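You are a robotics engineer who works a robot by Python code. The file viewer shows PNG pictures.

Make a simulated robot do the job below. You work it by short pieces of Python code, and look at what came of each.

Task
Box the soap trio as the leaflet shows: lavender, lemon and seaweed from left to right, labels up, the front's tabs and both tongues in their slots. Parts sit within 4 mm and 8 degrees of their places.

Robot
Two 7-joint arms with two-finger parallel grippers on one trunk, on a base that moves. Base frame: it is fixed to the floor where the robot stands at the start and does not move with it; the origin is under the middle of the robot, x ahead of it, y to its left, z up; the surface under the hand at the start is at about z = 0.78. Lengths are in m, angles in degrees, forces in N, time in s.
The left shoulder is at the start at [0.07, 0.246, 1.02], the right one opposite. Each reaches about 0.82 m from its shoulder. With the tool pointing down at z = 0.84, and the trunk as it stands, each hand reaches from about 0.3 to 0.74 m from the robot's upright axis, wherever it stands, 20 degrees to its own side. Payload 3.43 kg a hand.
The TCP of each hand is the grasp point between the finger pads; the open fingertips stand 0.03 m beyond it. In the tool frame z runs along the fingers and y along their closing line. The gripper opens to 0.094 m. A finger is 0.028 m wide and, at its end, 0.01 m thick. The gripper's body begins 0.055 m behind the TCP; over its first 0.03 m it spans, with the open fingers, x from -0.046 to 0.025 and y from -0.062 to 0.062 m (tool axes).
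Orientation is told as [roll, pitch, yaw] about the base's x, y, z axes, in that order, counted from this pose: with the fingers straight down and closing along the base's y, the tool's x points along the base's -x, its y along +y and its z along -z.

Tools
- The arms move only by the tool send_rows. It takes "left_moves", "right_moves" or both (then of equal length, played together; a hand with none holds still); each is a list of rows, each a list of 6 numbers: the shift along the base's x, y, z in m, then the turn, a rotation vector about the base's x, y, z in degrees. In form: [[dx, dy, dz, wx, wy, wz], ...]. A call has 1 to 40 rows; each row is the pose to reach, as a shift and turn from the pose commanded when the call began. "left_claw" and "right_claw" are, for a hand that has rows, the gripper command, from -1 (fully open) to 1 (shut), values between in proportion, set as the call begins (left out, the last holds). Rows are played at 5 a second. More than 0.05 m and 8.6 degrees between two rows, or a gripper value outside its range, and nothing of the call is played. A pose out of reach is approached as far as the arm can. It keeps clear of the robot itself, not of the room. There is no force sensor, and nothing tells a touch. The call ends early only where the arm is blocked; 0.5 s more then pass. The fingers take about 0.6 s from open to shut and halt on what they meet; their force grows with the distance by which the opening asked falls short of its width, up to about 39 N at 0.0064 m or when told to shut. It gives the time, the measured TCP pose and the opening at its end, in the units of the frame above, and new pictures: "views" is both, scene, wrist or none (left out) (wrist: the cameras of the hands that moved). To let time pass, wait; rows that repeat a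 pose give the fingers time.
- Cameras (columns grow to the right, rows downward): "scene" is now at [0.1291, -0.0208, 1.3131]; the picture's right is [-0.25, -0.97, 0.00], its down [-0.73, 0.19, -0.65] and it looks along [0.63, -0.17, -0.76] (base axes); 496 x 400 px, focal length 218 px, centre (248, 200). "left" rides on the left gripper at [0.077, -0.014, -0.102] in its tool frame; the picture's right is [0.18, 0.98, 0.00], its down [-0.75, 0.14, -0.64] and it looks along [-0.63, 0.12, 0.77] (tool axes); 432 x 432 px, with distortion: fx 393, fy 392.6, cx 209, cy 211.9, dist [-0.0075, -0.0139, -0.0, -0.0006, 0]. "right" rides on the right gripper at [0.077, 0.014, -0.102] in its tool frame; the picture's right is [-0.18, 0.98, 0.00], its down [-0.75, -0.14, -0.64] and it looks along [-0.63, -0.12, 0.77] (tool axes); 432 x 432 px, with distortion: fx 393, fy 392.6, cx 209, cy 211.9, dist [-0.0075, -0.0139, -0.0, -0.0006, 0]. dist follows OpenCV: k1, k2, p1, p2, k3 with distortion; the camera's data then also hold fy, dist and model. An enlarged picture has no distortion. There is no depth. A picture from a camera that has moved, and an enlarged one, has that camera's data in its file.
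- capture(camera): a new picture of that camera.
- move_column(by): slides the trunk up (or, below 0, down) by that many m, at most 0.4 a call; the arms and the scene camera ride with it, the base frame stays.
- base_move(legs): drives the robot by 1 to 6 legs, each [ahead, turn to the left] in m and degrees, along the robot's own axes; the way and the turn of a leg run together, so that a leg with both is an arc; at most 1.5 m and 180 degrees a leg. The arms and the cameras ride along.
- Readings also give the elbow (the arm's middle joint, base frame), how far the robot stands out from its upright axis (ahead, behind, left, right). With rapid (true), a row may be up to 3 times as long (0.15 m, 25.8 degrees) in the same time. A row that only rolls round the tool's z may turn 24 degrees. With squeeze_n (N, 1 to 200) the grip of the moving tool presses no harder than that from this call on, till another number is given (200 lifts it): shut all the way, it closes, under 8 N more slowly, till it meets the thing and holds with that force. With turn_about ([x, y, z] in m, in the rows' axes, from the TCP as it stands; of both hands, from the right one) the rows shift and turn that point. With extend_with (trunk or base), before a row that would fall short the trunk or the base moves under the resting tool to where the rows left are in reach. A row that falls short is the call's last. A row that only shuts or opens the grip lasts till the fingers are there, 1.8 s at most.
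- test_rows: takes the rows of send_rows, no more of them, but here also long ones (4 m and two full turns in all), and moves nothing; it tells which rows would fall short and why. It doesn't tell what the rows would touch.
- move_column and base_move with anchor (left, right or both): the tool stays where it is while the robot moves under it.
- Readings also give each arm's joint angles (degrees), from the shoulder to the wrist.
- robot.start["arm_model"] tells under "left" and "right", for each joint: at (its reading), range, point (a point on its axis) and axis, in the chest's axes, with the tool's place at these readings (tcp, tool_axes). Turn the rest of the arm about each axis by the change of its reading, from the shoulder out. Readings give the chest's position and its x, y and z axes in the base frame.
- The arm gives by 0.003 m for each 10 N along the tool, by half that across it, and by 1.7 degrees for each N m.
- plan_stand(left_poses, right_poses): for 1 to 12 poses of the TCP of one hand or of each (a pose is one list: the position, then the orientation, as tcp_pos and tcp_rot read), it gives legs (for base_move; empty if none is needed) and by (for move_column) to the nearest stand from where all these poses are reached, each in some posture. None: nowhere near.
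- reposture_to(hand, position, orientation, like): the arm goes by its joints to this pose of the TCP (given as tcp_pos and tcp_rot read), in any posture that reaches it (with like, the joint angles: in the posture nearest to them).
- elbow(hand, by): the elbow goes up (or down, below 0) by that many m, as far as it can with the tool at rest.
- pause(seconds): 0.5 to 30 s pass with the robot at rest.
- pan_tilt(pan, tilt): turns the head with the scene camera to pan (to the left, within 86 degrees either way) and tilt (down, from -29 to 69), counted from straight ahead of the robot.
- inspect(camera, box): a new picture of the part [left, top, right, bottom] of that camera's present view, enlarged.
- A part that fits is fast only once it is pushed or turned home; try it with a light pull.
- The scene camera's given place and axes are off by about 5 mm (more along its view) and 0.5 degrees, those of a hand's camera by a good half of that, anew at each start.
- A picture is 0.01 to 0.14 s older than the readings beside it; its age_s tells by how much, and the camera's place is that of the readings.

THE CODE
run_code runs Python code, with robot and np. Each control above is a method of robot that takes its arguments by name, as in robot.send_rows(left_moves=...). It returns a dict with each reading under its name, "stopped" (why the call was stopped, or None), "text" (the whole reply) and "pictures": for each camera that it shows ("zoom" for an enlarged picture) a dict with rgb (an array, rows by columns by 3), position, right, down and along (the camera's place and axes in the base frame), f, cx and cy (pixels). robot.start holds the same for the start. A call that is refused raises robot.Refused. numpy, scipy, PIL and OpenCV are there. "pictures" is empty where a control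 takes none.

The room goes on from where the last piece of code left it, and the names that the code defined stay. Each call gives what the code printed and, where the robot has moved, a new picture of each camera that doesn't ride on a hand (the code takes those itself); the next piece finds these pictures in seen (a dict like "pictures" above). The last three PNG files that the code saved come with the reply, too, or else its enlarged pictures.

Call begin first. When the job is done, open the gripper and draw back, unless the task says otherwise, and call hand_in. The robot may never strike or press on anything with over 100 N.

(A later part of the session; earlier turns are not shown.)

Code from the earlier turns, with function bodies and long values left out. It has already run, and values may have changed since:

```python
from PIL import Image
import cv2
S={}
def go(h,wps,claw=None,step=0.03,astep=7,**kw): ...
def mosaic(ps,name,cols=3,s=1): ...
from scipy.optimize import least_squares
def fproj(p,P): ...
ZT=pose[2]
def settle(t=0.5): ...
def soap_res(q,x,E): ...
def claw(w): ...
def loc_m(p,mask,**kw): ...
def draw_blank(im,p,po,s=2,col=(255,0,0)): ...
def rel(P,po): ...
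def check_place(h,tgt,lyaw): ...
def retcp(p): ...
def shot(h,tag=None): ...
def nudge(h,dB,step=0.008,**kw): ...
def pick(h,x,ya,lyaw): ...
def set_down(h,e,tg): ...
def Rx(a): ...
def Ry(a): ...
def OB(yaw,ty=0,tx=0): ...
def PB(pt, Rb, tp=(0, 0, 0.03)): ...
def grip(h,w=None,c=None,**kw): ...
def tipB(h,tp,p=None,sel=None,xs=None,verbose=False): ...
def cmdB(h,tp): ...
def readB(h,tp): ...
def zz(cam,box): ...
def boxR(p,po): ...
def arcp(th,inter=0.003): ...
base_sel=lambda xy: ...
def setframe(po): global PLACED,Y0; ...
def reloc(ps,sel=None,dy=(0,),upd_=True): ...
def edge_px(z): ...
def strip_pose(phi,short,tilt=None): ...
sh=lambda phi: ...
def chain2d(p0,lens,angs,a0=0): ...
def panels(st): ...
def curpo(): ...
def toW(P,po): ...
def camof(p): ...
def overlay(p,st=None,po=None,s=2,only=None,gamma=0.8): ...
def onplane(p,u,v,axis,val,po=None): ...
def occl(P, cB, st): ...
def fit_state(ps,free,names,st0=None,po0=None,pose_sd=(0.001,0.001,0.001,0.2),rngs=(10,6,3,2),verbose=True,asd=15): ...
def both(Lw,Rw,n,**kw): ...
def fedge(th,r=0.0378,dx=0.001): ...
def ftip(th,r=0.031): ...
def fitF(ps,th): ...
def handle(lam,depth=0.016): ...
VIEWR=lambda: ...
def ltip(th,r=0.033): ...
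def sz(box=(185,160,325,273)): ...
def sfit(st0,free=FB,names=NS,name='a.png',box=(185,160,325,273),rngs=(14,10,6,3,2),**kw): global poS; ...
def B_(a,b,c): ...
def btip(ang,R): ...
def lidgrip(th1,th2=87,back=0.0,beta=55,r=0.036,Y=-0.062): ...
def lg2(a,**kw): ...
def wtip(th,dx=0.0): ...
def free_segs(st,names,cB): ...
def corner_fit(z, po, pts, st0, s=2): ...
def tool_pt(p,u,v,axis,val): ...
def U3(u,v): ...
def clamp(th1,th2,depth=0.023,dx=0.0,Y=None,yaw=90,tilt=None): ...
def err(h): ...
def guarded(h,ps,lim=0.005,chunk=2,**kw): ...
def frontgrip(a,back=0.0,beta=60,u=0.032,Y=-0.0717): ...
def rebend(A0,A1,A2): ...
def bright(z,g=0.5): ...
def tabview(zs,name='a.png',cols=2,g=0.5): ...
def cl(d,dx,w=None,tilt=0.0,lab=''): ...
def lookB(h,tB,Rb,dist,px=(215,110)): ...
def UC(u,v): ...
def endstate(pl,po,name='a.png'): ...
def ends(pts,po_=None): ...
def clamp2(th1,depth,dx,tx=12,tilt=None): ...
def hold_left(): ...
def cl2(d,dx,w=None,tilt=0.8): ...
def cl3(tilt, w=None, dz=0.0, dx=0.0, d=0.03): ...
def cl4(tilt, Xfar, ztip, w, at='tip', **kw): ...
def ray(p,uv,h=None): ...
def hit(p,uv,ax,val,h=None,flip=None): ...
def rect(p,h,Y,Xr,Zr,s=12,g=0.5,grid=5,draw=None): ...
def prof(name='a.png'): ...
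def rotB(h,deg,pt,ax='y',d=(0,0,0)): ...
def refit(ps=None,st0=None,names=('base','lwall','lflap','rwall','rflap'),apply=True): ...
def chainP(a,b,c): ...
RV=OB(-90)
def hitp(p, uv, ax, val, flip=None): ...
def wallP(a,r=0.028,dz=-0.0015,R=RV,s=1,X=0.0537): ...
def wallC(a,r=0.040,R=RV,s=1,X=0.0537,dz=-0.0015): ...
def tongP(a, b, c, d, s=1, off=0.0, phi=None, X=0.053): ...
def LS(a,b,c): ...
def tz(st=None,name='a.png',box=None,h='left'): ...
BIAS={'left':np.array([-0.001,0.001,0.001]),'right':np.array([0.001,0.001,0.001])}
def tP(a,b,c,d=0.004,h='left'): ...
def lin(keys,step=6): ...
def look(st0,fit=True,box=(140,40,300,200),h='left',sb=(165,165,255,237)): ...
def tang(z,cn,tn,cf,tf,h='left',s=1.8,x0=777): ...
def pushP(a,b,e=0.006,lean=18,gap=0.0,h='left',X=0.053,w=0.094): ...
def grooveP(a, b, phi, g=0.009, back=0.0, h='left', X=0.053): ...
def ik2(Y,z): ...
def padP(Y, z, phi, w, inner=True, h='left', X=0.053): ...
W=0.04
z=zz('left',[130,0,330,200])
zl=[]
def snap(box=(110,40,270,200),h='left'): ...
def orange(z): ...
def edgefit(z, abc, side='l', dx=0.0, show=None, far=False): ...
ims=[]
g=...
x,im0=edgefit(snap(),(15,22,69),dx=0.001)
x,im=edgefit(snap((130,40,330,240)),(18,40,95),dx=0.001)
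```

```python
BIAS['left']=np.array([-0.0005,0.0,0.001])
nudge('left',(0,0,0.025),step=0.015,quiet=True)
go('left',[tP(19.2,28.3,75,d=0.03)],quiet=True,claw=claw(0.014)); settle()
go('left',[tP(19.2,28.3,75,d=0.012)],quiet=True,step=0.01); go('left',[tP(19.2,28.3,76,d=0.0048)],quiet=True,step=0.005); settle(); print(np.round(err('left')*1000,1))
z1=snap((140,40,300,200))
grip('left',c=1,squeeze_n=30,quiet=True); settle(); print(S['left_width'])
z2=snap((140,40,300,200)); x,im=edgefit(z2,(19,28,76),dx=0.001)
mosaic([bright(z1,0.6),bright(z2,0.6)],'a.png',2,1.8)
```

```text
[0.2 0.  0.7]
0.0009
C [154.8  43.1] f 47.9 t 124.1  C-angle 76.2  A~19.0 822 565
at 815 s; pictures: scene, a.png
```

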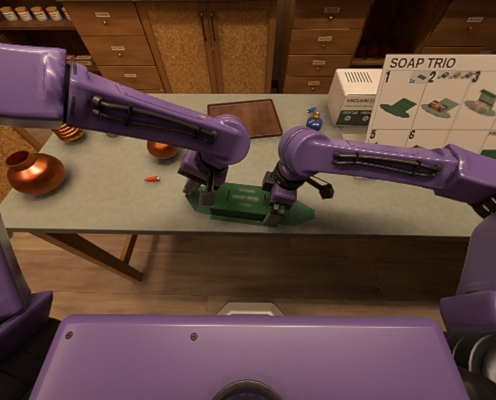

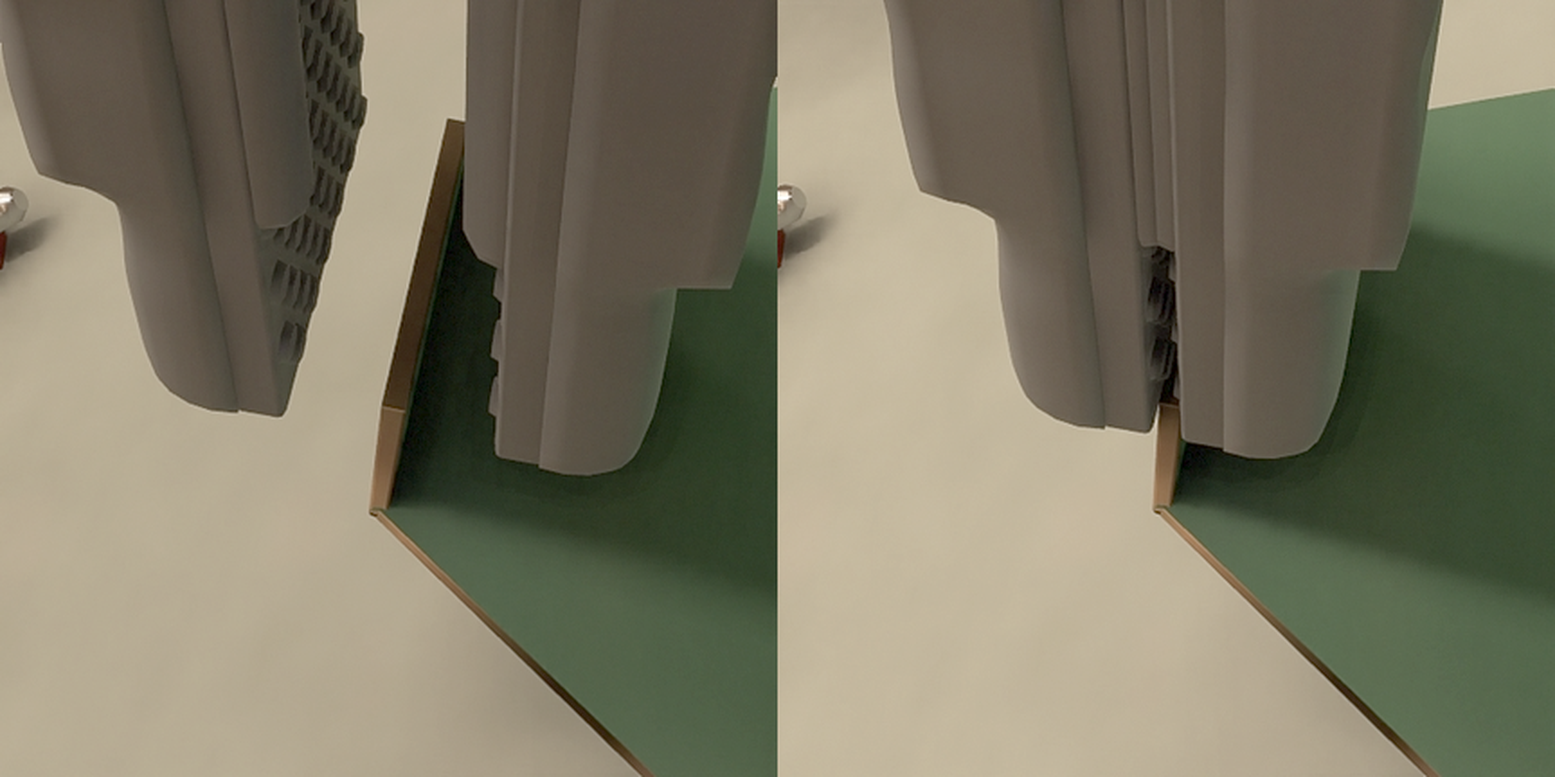

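```python
BIAS['left']=np.array([-0.0005,-0.0003,0.0012])
guarded('left',[tP(*k,d=0.0048) for k in lin([(19.2,28.3,76),(8,22,92),(2,12,108),(0,4,118),(0,0,123)],step=5)],lim=0.006,chunk=3); settle(); print(np.round(err('left')*1000,1),S['left_tcp_rot'])
z2=snap((140,40,300,200)); x,im=edgefit(z2,(0,3,120),dx=0.001)
mosaic([im,bright(z2,0.6)],'a.png',2,1.8); z0=sz((165,150,265,231)); Image.fromarray(bright(z0,0.6)).resize((992,800),Image.LANCZOS).save('b.png')
```

```text
left err [ 1.4 -1.3  3.5] w 0.0006
[ 1.4 -1.4  3.4] [33.0, 0.1, -16.9]
C [171.4   1. ] f 3.0 t 123.3  C-angle 120.3  A~-0.5 0 587
at 820 s; pictures: scene, a.png, b.png
```

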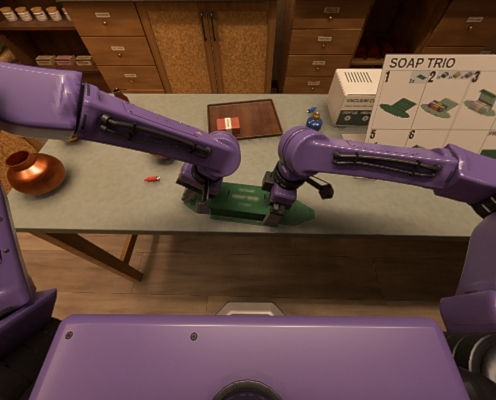

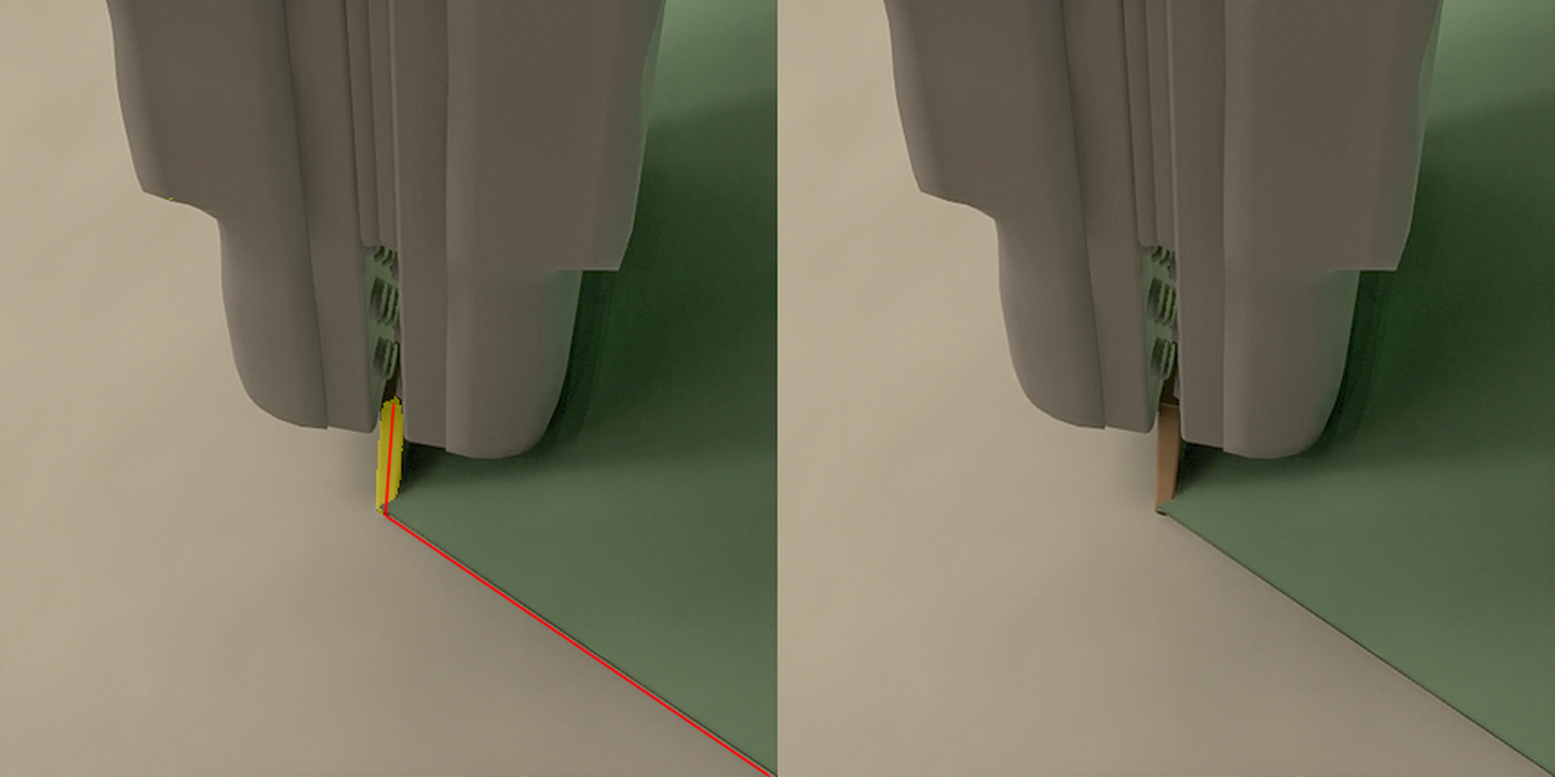

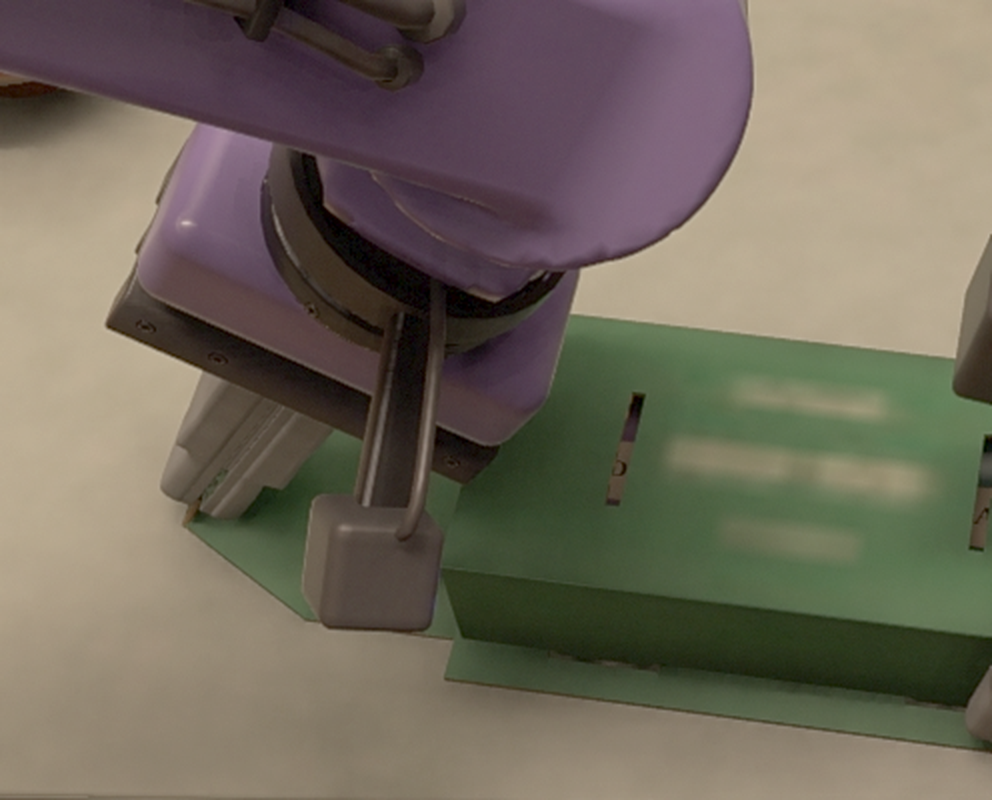

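```python
settle(12)
guarded('left',[tP(*k,d=0.0048) for k in lin([(0,0,123),(1,15,108),(1,34,91)],step=5)],lim=0.006,chunk=4); settle(1.0)
grip('left',w=0.014,quiet=True,squeeze_n=200); 
go('left',[tP(1,33,91,d=0.03)],quiet=True,step=0.012)
go('left',[PB((0.053,0.15,0.06),OB(0,tx=-10))],quiet=True,claw=-1); settle()
p=shot('left'); st,po=fit_state([p],[('l',0),('l',1)],['lwall','lflap','base'],st0=LS(5,21,94),pose_sd=(0.002,0.002,0.0005,0.5),asd=8)
x,im=edgefit(snap((190,10,350,170)),st['l'],dx=0.0005)
mosaic([overlay(p,st,po,gamma=0.6),cv2.resize(im,None,fx=2,fy=2)],'a.png',2,0.9)
```

```text
left err [ 1.1  1.1 -0.6] w 0.0007
fit {'b': [90, 90, 90], 'l': [5.8, 19.5, 94.0], 'r': [0, 0, 0]} inl 26 / 26 shift [ 1.3 -0.8  0. ] dyaw -0.16
C [167.9  25.1] f 24.7 t 122.2  C-angle 97.6  A~11.7 953 367
at 839 s; pictures: scene, a.png
```

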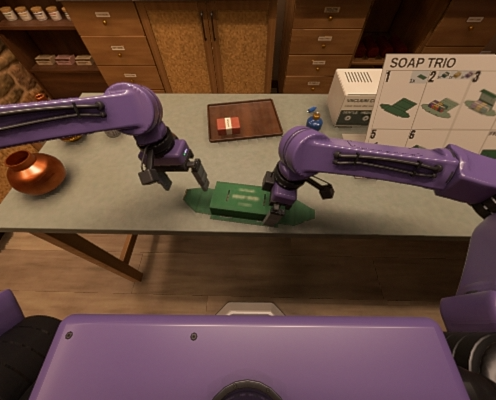

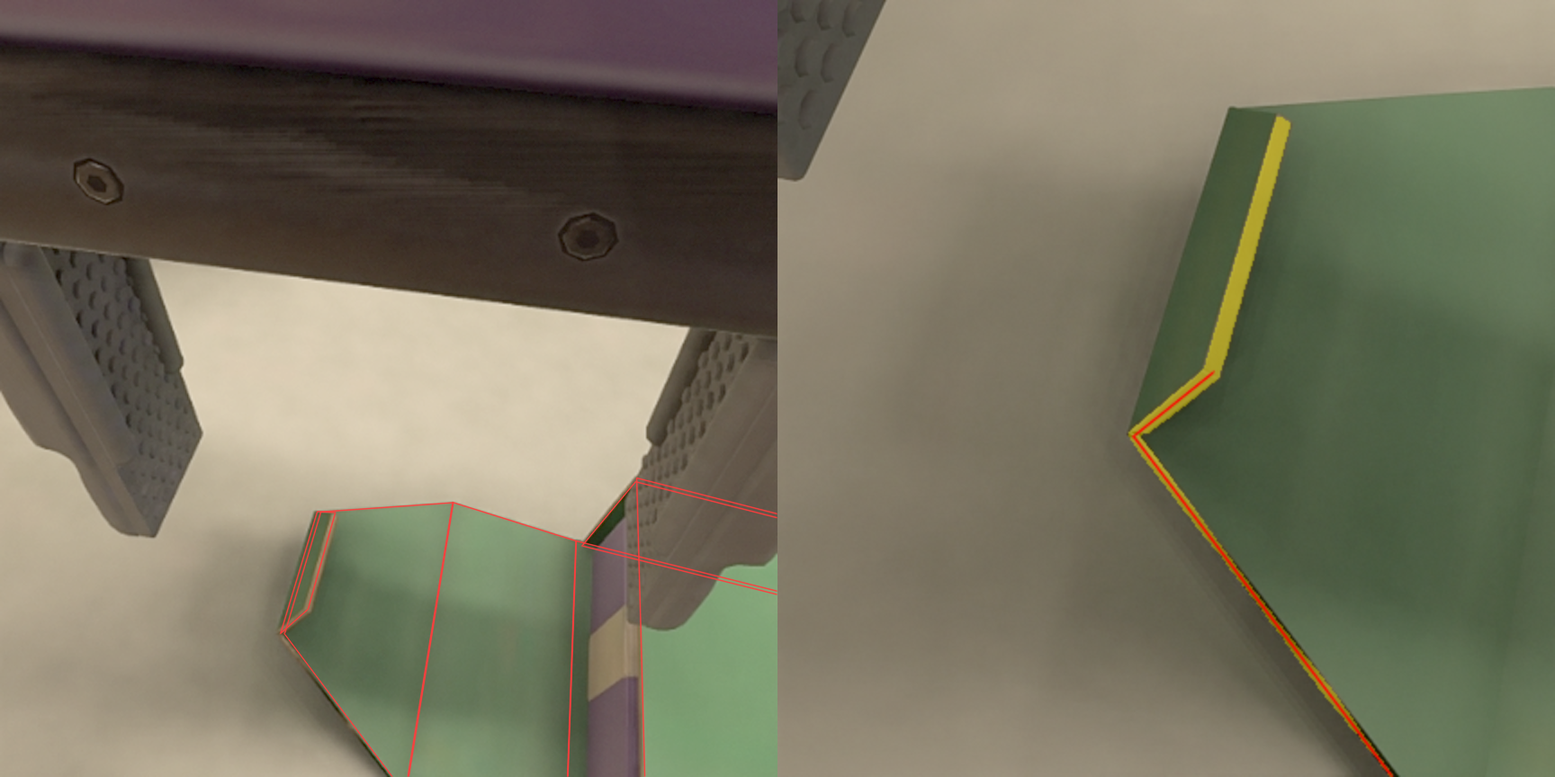

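```python
BIAS['left']=np.array([-0.001,0.0005,0.001])
P=pushP(5.8,19.5,e=0.006,gap=0.008,lean=21)
go('left',[(P[0]+[0,0,0.03],P[1])],quiet=True,claw=-1); go('left',[P],quiet=True,step=0.012)
guarded('left',[pushP(5.8,19.5,e=0.006,gap=0.003,lean=21)]+[pushP(a,b,e=e/1000,lean=21) for a,b,e in lin([(5.8,19.5,6),(22,38,9),(40,42,11),(54,44,12)],step=5)],lim=0.005,chunk=4); settle(4)
z0=sz((165,160,255,232))
nudge('left',(0,0.045,0.0),step=0.012,quiet=True); nudge('left',(0,0.01,0.03),step=0.02,quiet=True); settle()
p2=shot('left')
st,po=fit_state([p2],[('l',0),('l',1)],['lwall','lflap','base'],st0=LS(25,38,97),pose_sd=(0.001,0.001,0.0005,0.2),asd=8)
mosaic([overlay(p2,st,po,gamma=0.6)],'a.png',1,0.9)
Image.fromarray(bright(z0,0.6)).save('b.png')
```

```text
left err [-0.1  0.1  1.5] w 0.0935
fit {'b': [90, 90, 90], 'l': [29.1, 33.3, 97.0], 'r': [0, 0, 0]} inl 25 / 26 shift [ 2.4 -0.5  0.1] dyaw -0.17
at 854 s; pictures: scene, a.png, b.png
```

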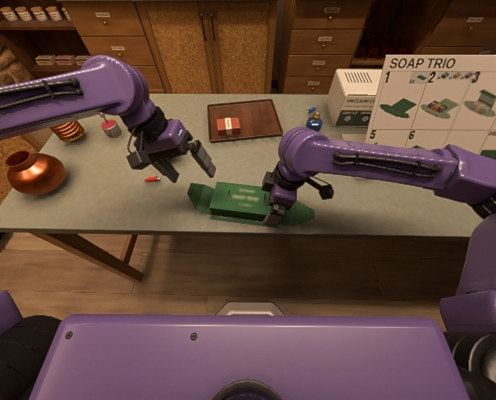

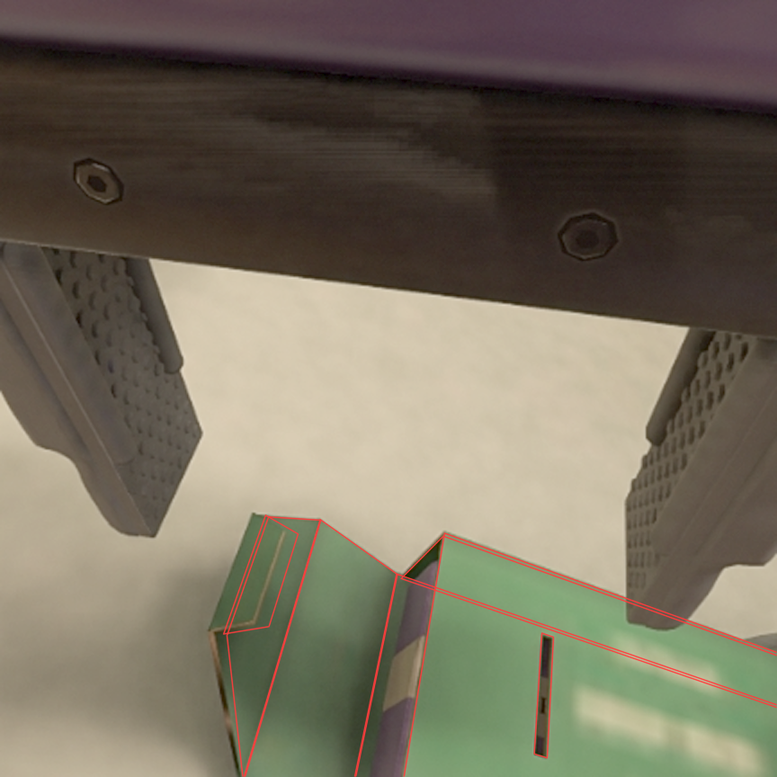

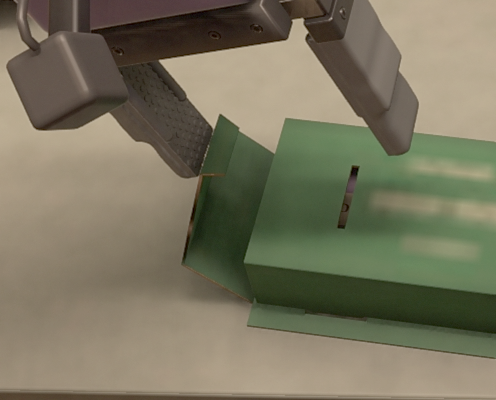

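```python
x,im=edgefit(snap((220,0,380,160)),(29,28,97),dx=0.002)
a0=29.0; b0=x[2]-a0; print(a0,b0,chainP(a0,b0,0)[0][2])
G=0.0015
go('left',[grooveP(a0,b0,36,G,back=0.04,X=0.0545)],quiet=True,claw=claw(0.002)); settle()
go('left',[grooveP(a0,b0,36,G,back=0.012,X=0.0545)],quiet=True,step=0.015); go('left',[grooveP(a0,b0,36,G,back=0.004,X=0.0545)],quiet=True,step=0.006); settle(); print(S['left_width'],np.round(err('left')*1000,1))
z=snap((140,40,300,200)); mosaic([im,bright(z,0.6)],'a.png',2,1.8)
```

```text
C [147.5  58.6] f 58.2 t 153.4  C-angle 95.2  A~33.3 1412 234
29.0 29.204887767284596 [0.1472 0.0546]
0.0013 [-0.2  0.6 -0.3]
at 859 s; pictures: scene, a.png
```

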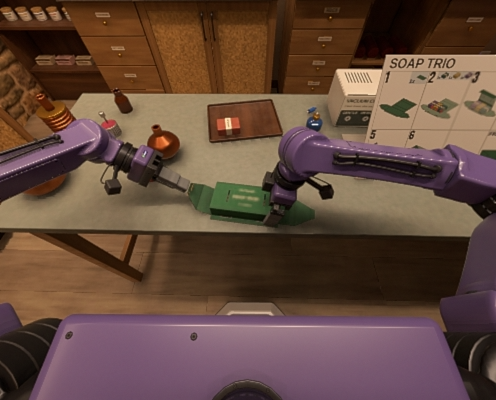

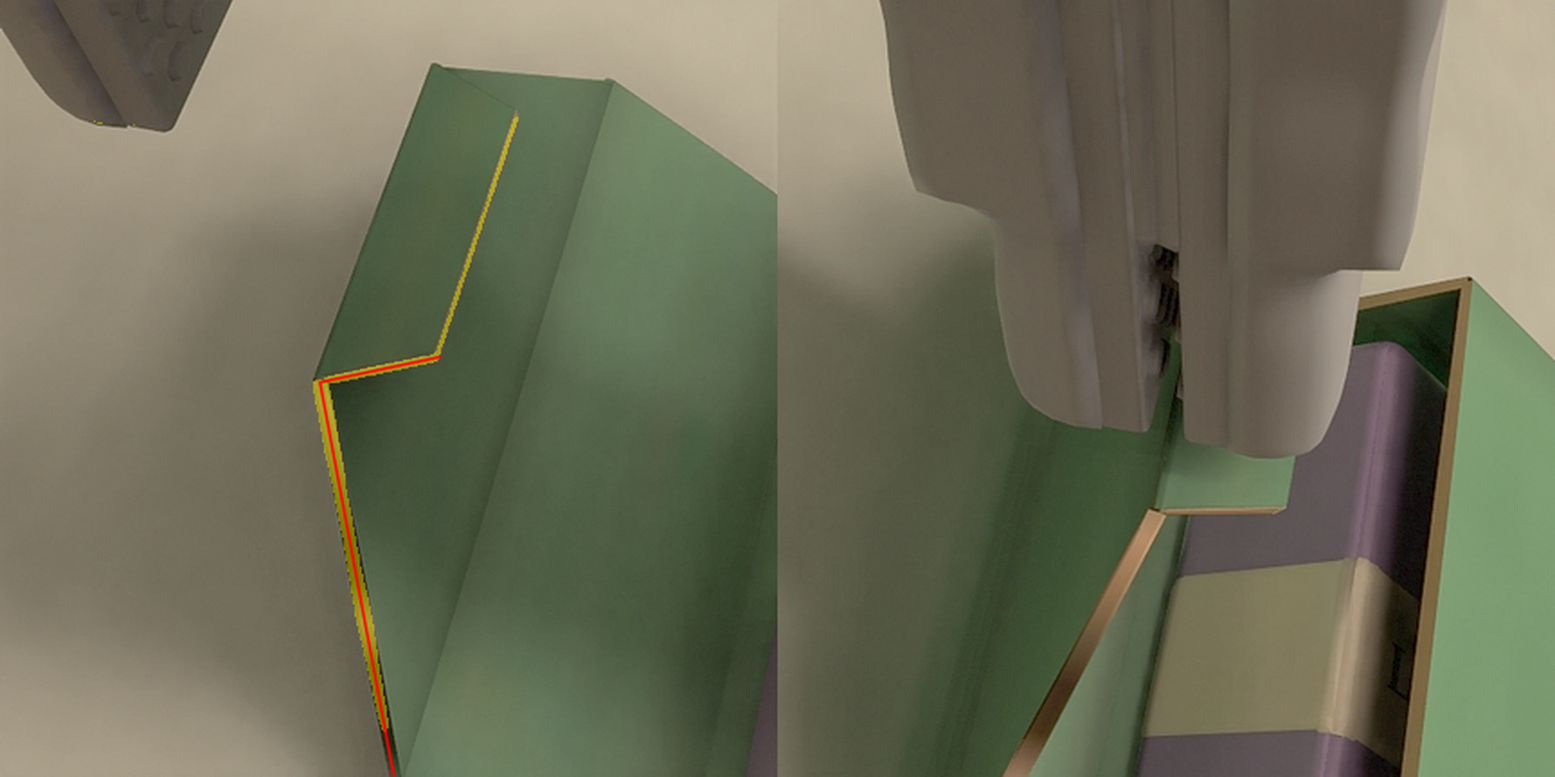

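```python
guarded('left',[grooveP(a0,b0,38,G,X=0.0545)]+[grooveP(*k,G,X=0.0545) for k in lin([(a0,b0,38),(22,48,44),(15,65,48),(9,85,53)],step=4)],lim=0.005,chunk=4); settle()
z=snap((140,40,300,200)); x,im=edgefit(z,(9,85,96),dx=0.002); mosaic([im,bright(z,0.6)],'a.png',2,1.8)
z0=sz((165,170,235,226)); Image.fromarray(bright(z0,0.6)).resize((992,800),Image.LANCZOS).save('b.png')
```

```text
left err [ 0.1 -0.5  1.5] w 0.0013
C [126.9  47.3] f 94.4 t 188.7  C-angle 94.4  A~9.2 1914 29
at 865 s; pictures: scene, a.png, b.png
```

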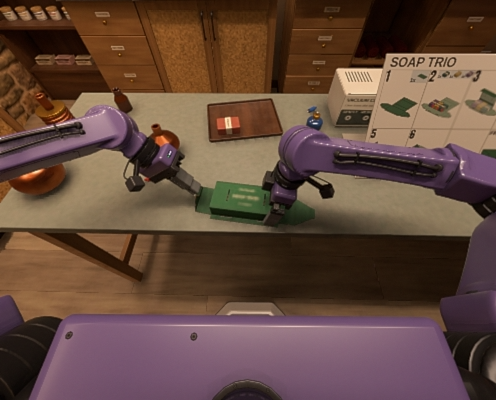

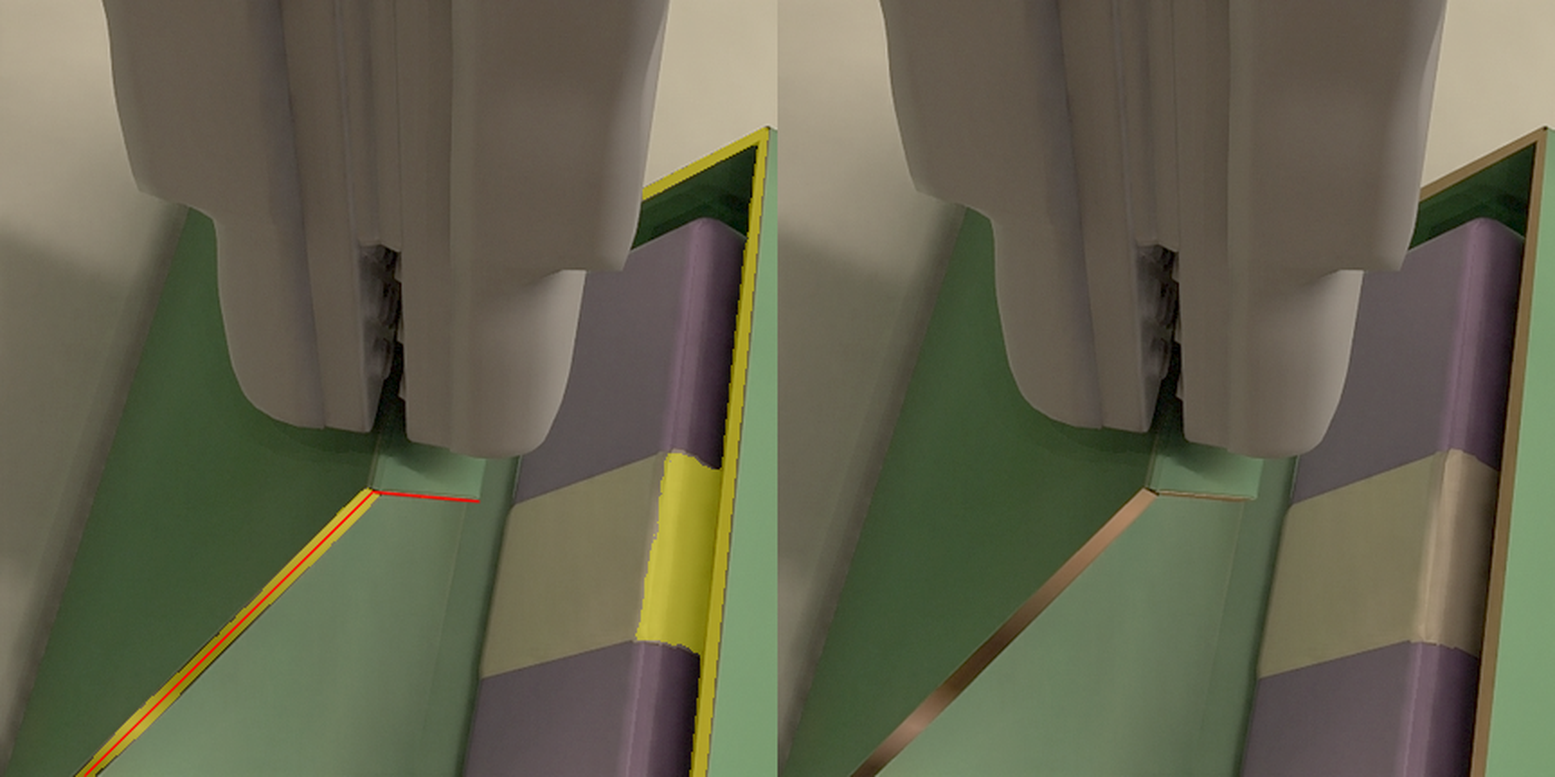

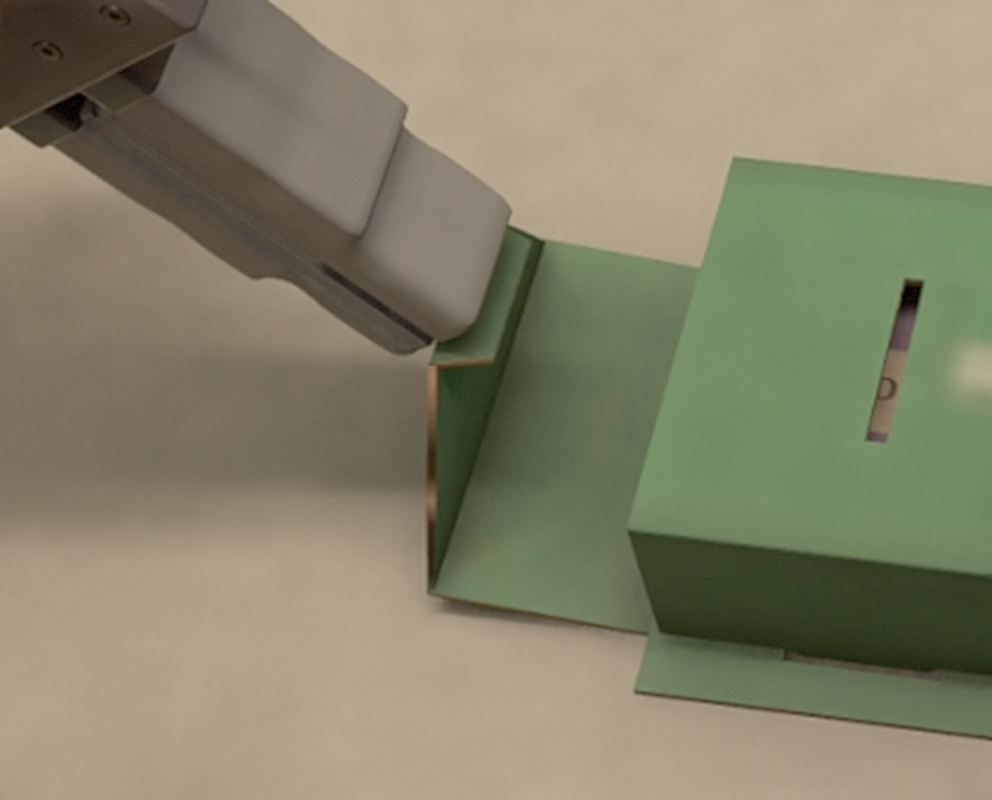

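```python
guarded('left',[grooveP(*k,G,X=0.0545) for k in lin([(9,85,53),(6,110,62),(4,130,70)],step=4)],lim=0.005,chunk=3); settle()
z=snap((140,40,300,200)); x,im=edgefit(z,(4,130,96),dx=0.002); mosaic([im,bright(z,0.6)],'a.png',2,1.8)
z0=sz((165,170,235,226)); Image.fromarray(bright(z0,0.6)).resize((992,800),Image.LANCZOS).save('b.png')
```

```text
left err [-0.6  0.4  1. ] w 0.0015
C [100.7  32.2] f 134.3 t 171.7  C-angle 37.4  A~4.6 1592 0
at 870 s; pictures: scene, a.png, b.png
```

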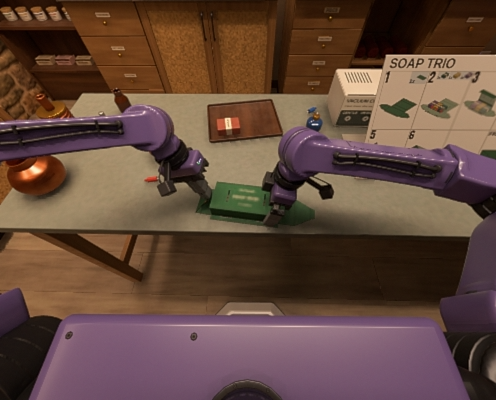

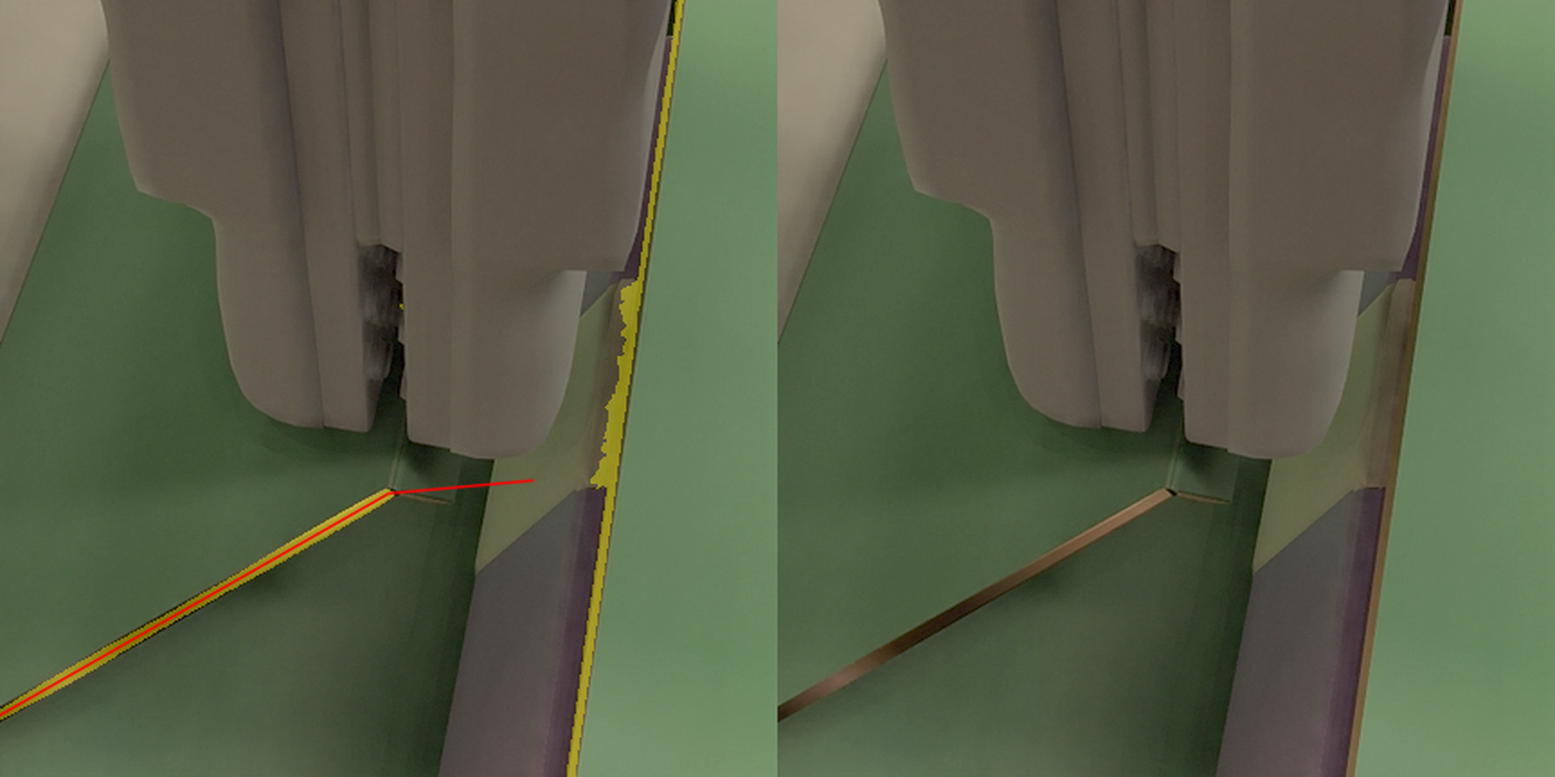

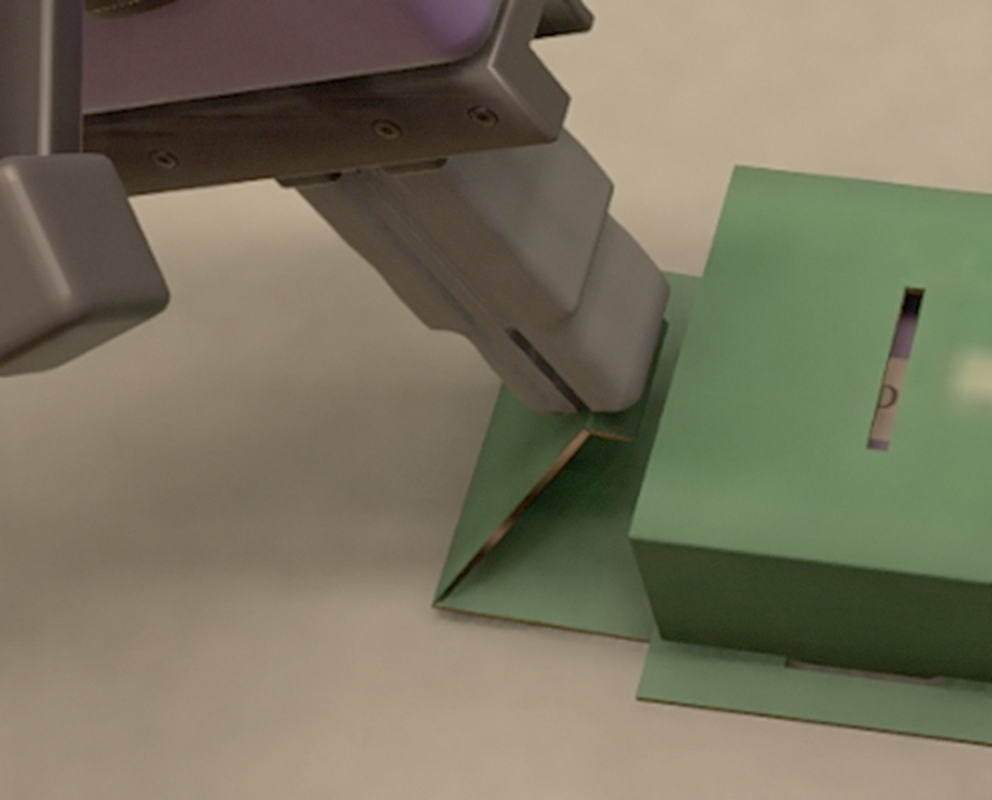

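```python
settle(10)
go('left',[grooveP(*k,G,X=0.0545) for k in lin([(4,130,70),(11,98,60)],step=6)]+[grooveP(11,95,58,G,back=0.012,X=0.0545),grooveP(11,95,60,G,back=0.035,X=0.0545)],quiet=True)
go('left',[PB((0.04,0.125,0.07),OB(0,tx=-15))],quiet=True,claw=-1); settle()
p=shot('left'); x,im=edgefit(snap((130,10,330,210)),(11,97,96),dx=0.002)
mosaic([overlay(p,LS(11,x[2]-11,96),gamma=0.6),cv2.resize(im,None,fx=2,fy=2)],'a.png',2,0.9)
z0=sz((165,170,235,226)); Image.fromarray(bright(z0,0.6)).resize((992,800),Image.LANCZOS).save('b.png')
```

```text
C [114.8  44.1] f 111.5 t 191.1  C-angle 79.6  A~8.7 798 6
at 884 s; pictures: scene, a.png, b.png
```

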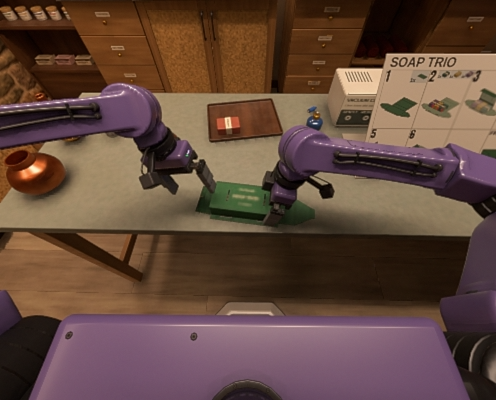

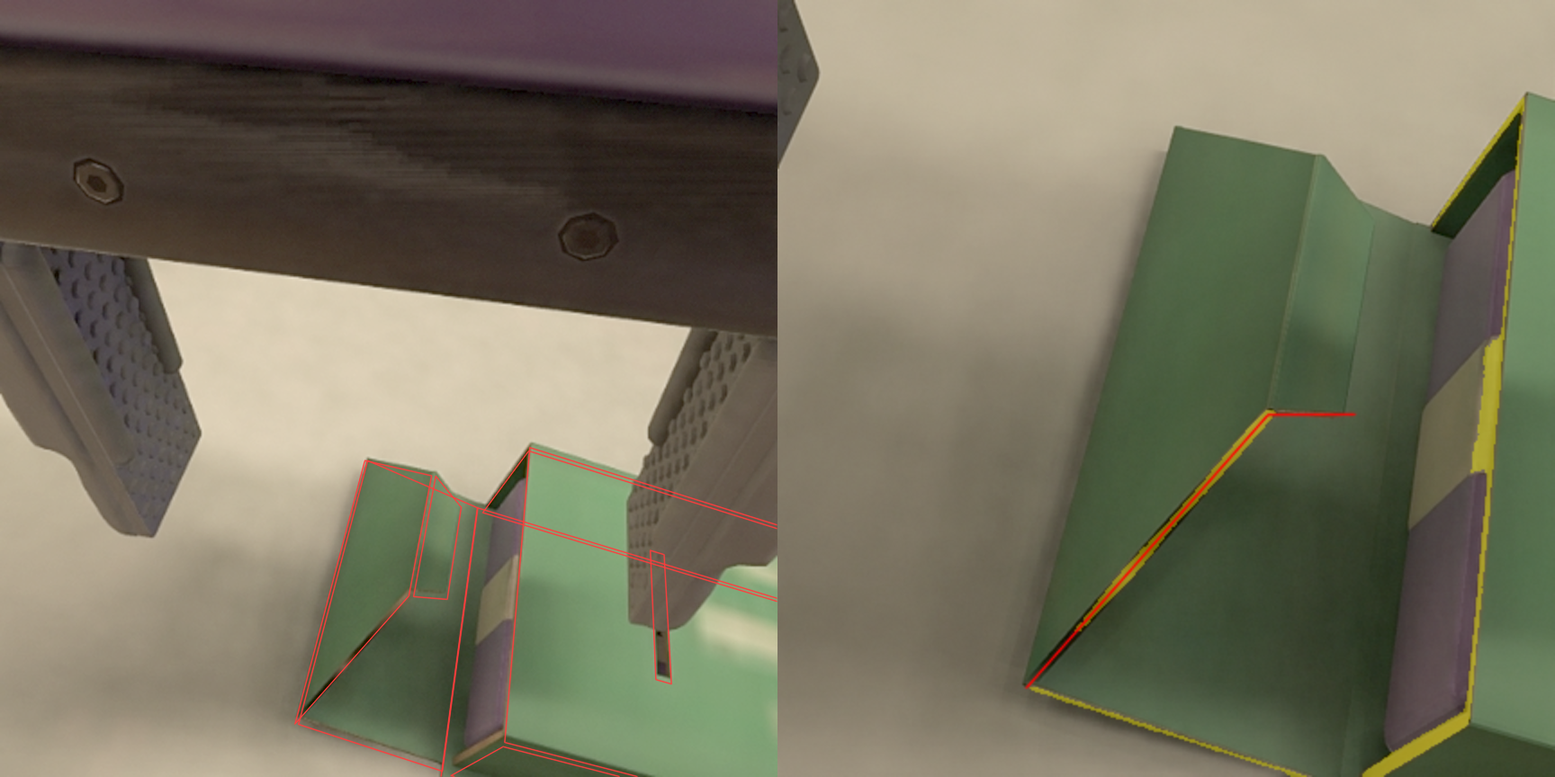

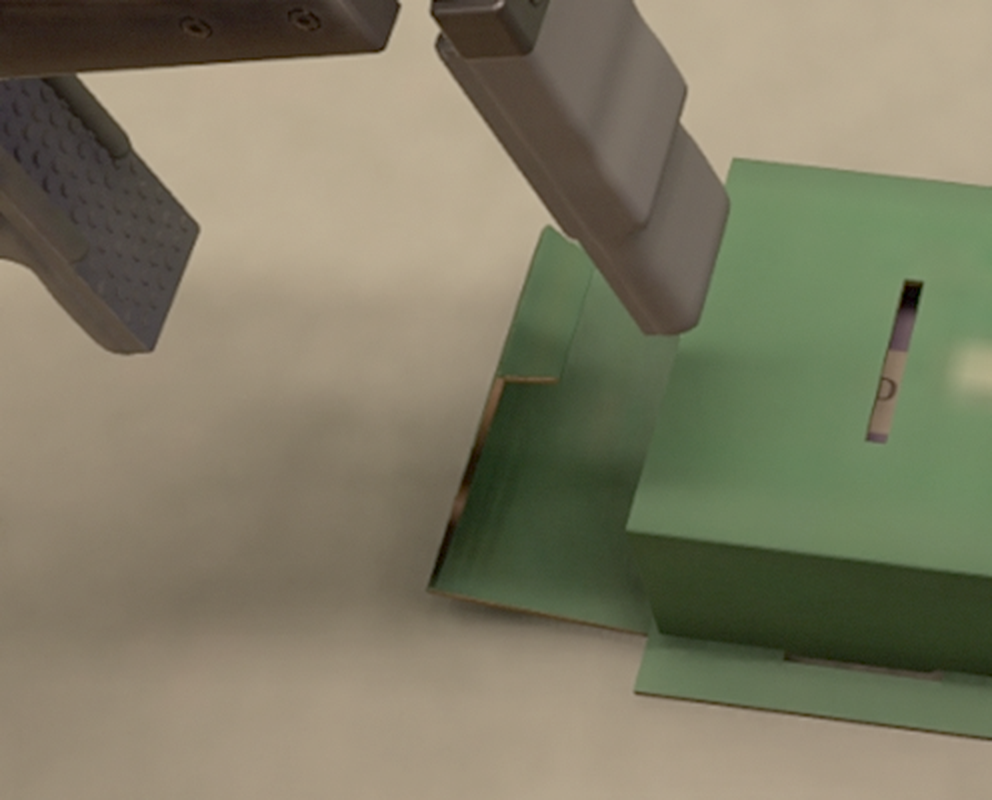

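```python
go('left',[PB((0.053,0.135,0.085),OB(-45,tx=-5)),PB((0.054,0.135,0.075),RV)],quiet=True,claw=claw(0.092)); settle(); p1=shot('left')
go('left',[PB((0.054,0.120,0.03),RV)],quiet=True,step=0.015); settle(); p2=shot('left')
st,po=fit_state([p1,p2,shot('right')],[('l',0),('l',1)],['lwall','lflap','base','rwall','rflap'],st0=LS(10,101,96),pose_sd=(0.002,0.002,0.0003,0.7),asd=5)
mosaic([overlay(p1,st,po,gamma=0.6),overlay(p2,st,po,gamma=0.6)],'a.png',2,0.9)
```

```text
fit {'b': [90, 90, 90], 'l': [10.1, 98.8, 96.0], 'r': [0, 0, 0]} inl 61 / 116 shift [ 0.7  0.5 -0.4] dyaw -0.07
at 890 s; pictures: scene, a.png
```

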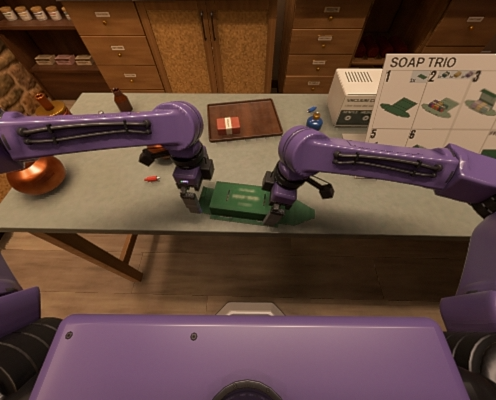

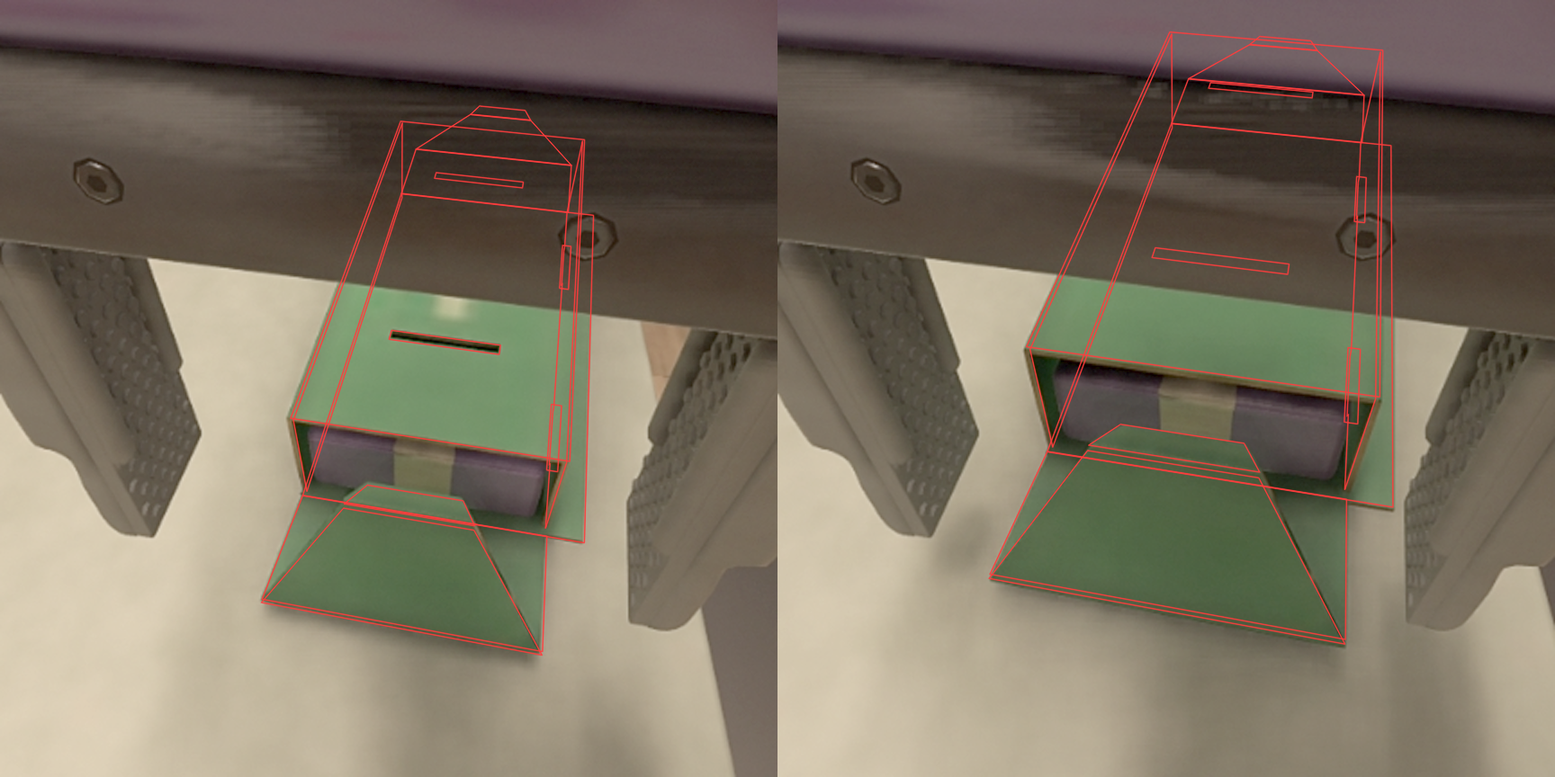

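```python
po[2]=ZT; setframe(po)
def wallE(a,h='left',X=0.0537,dY=-0.011,dz=-0.006):
    s=1 if h=='left' else -1; Bp=chainP(a,0,0)[0][1]
    return PB((X,s*(Bp[0]+dY),Bp[1]+dz),OB(-90*s))
go('left',[wallE(10)],quiet=True,step=0.01); settle(); print(np.round(err('left')*1000,1))
grip('left',w=0.0795,quiet=True); settle(); print(S['left_width'],np.round(err('left')*1000,1))
guarded('left',[wallE(a) for a in range(14,52,4)],lim=0.004,chunk=4); settle(3); print(S['left_width'])
p=shot('left'); z0=sz((165,160,255,232))
grip('left',w=0.092,quiet=True); settle(); nudge('left',(0,0.01,0.055),step=0.02,quiet=True); settle(); p2=shot('left')
st,po=fit_state([p2],[('l',0),('l',1)],['lwall','lflap','base'],st0=LS(30,100,96),pose_sd=(0.001,0.001,0.0003,0.3),asd=5)
mosaic([overlay(p,LS(50,100,96),gamma=0.6),overlay(p2,st,po,gamma=0.6)],'a.png',2,0.9); Image.fromarray(bright(z0,0.6)).save('b.png')
```

```text
frame {'o': array([ 0.3967, -0.0432,  0.    ]), 'yaw': np.float64(-16.618283921451635)}
[-1.6  0.6  0.8]
0.081 [-1.3  0.7  0.9]
left err [-0.9  0.7  0.4] w 0.081
0.0812
fit {'b': [90, 90, 90], 'l': [30.8, 101.8, 96.0], 'r': [0, 0, 0]} inl 57 / 61 shift [-0.8 -0.6 -1.4] dyaw -0.12
at 902 s; pictures: scene, a.png, b.png
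```

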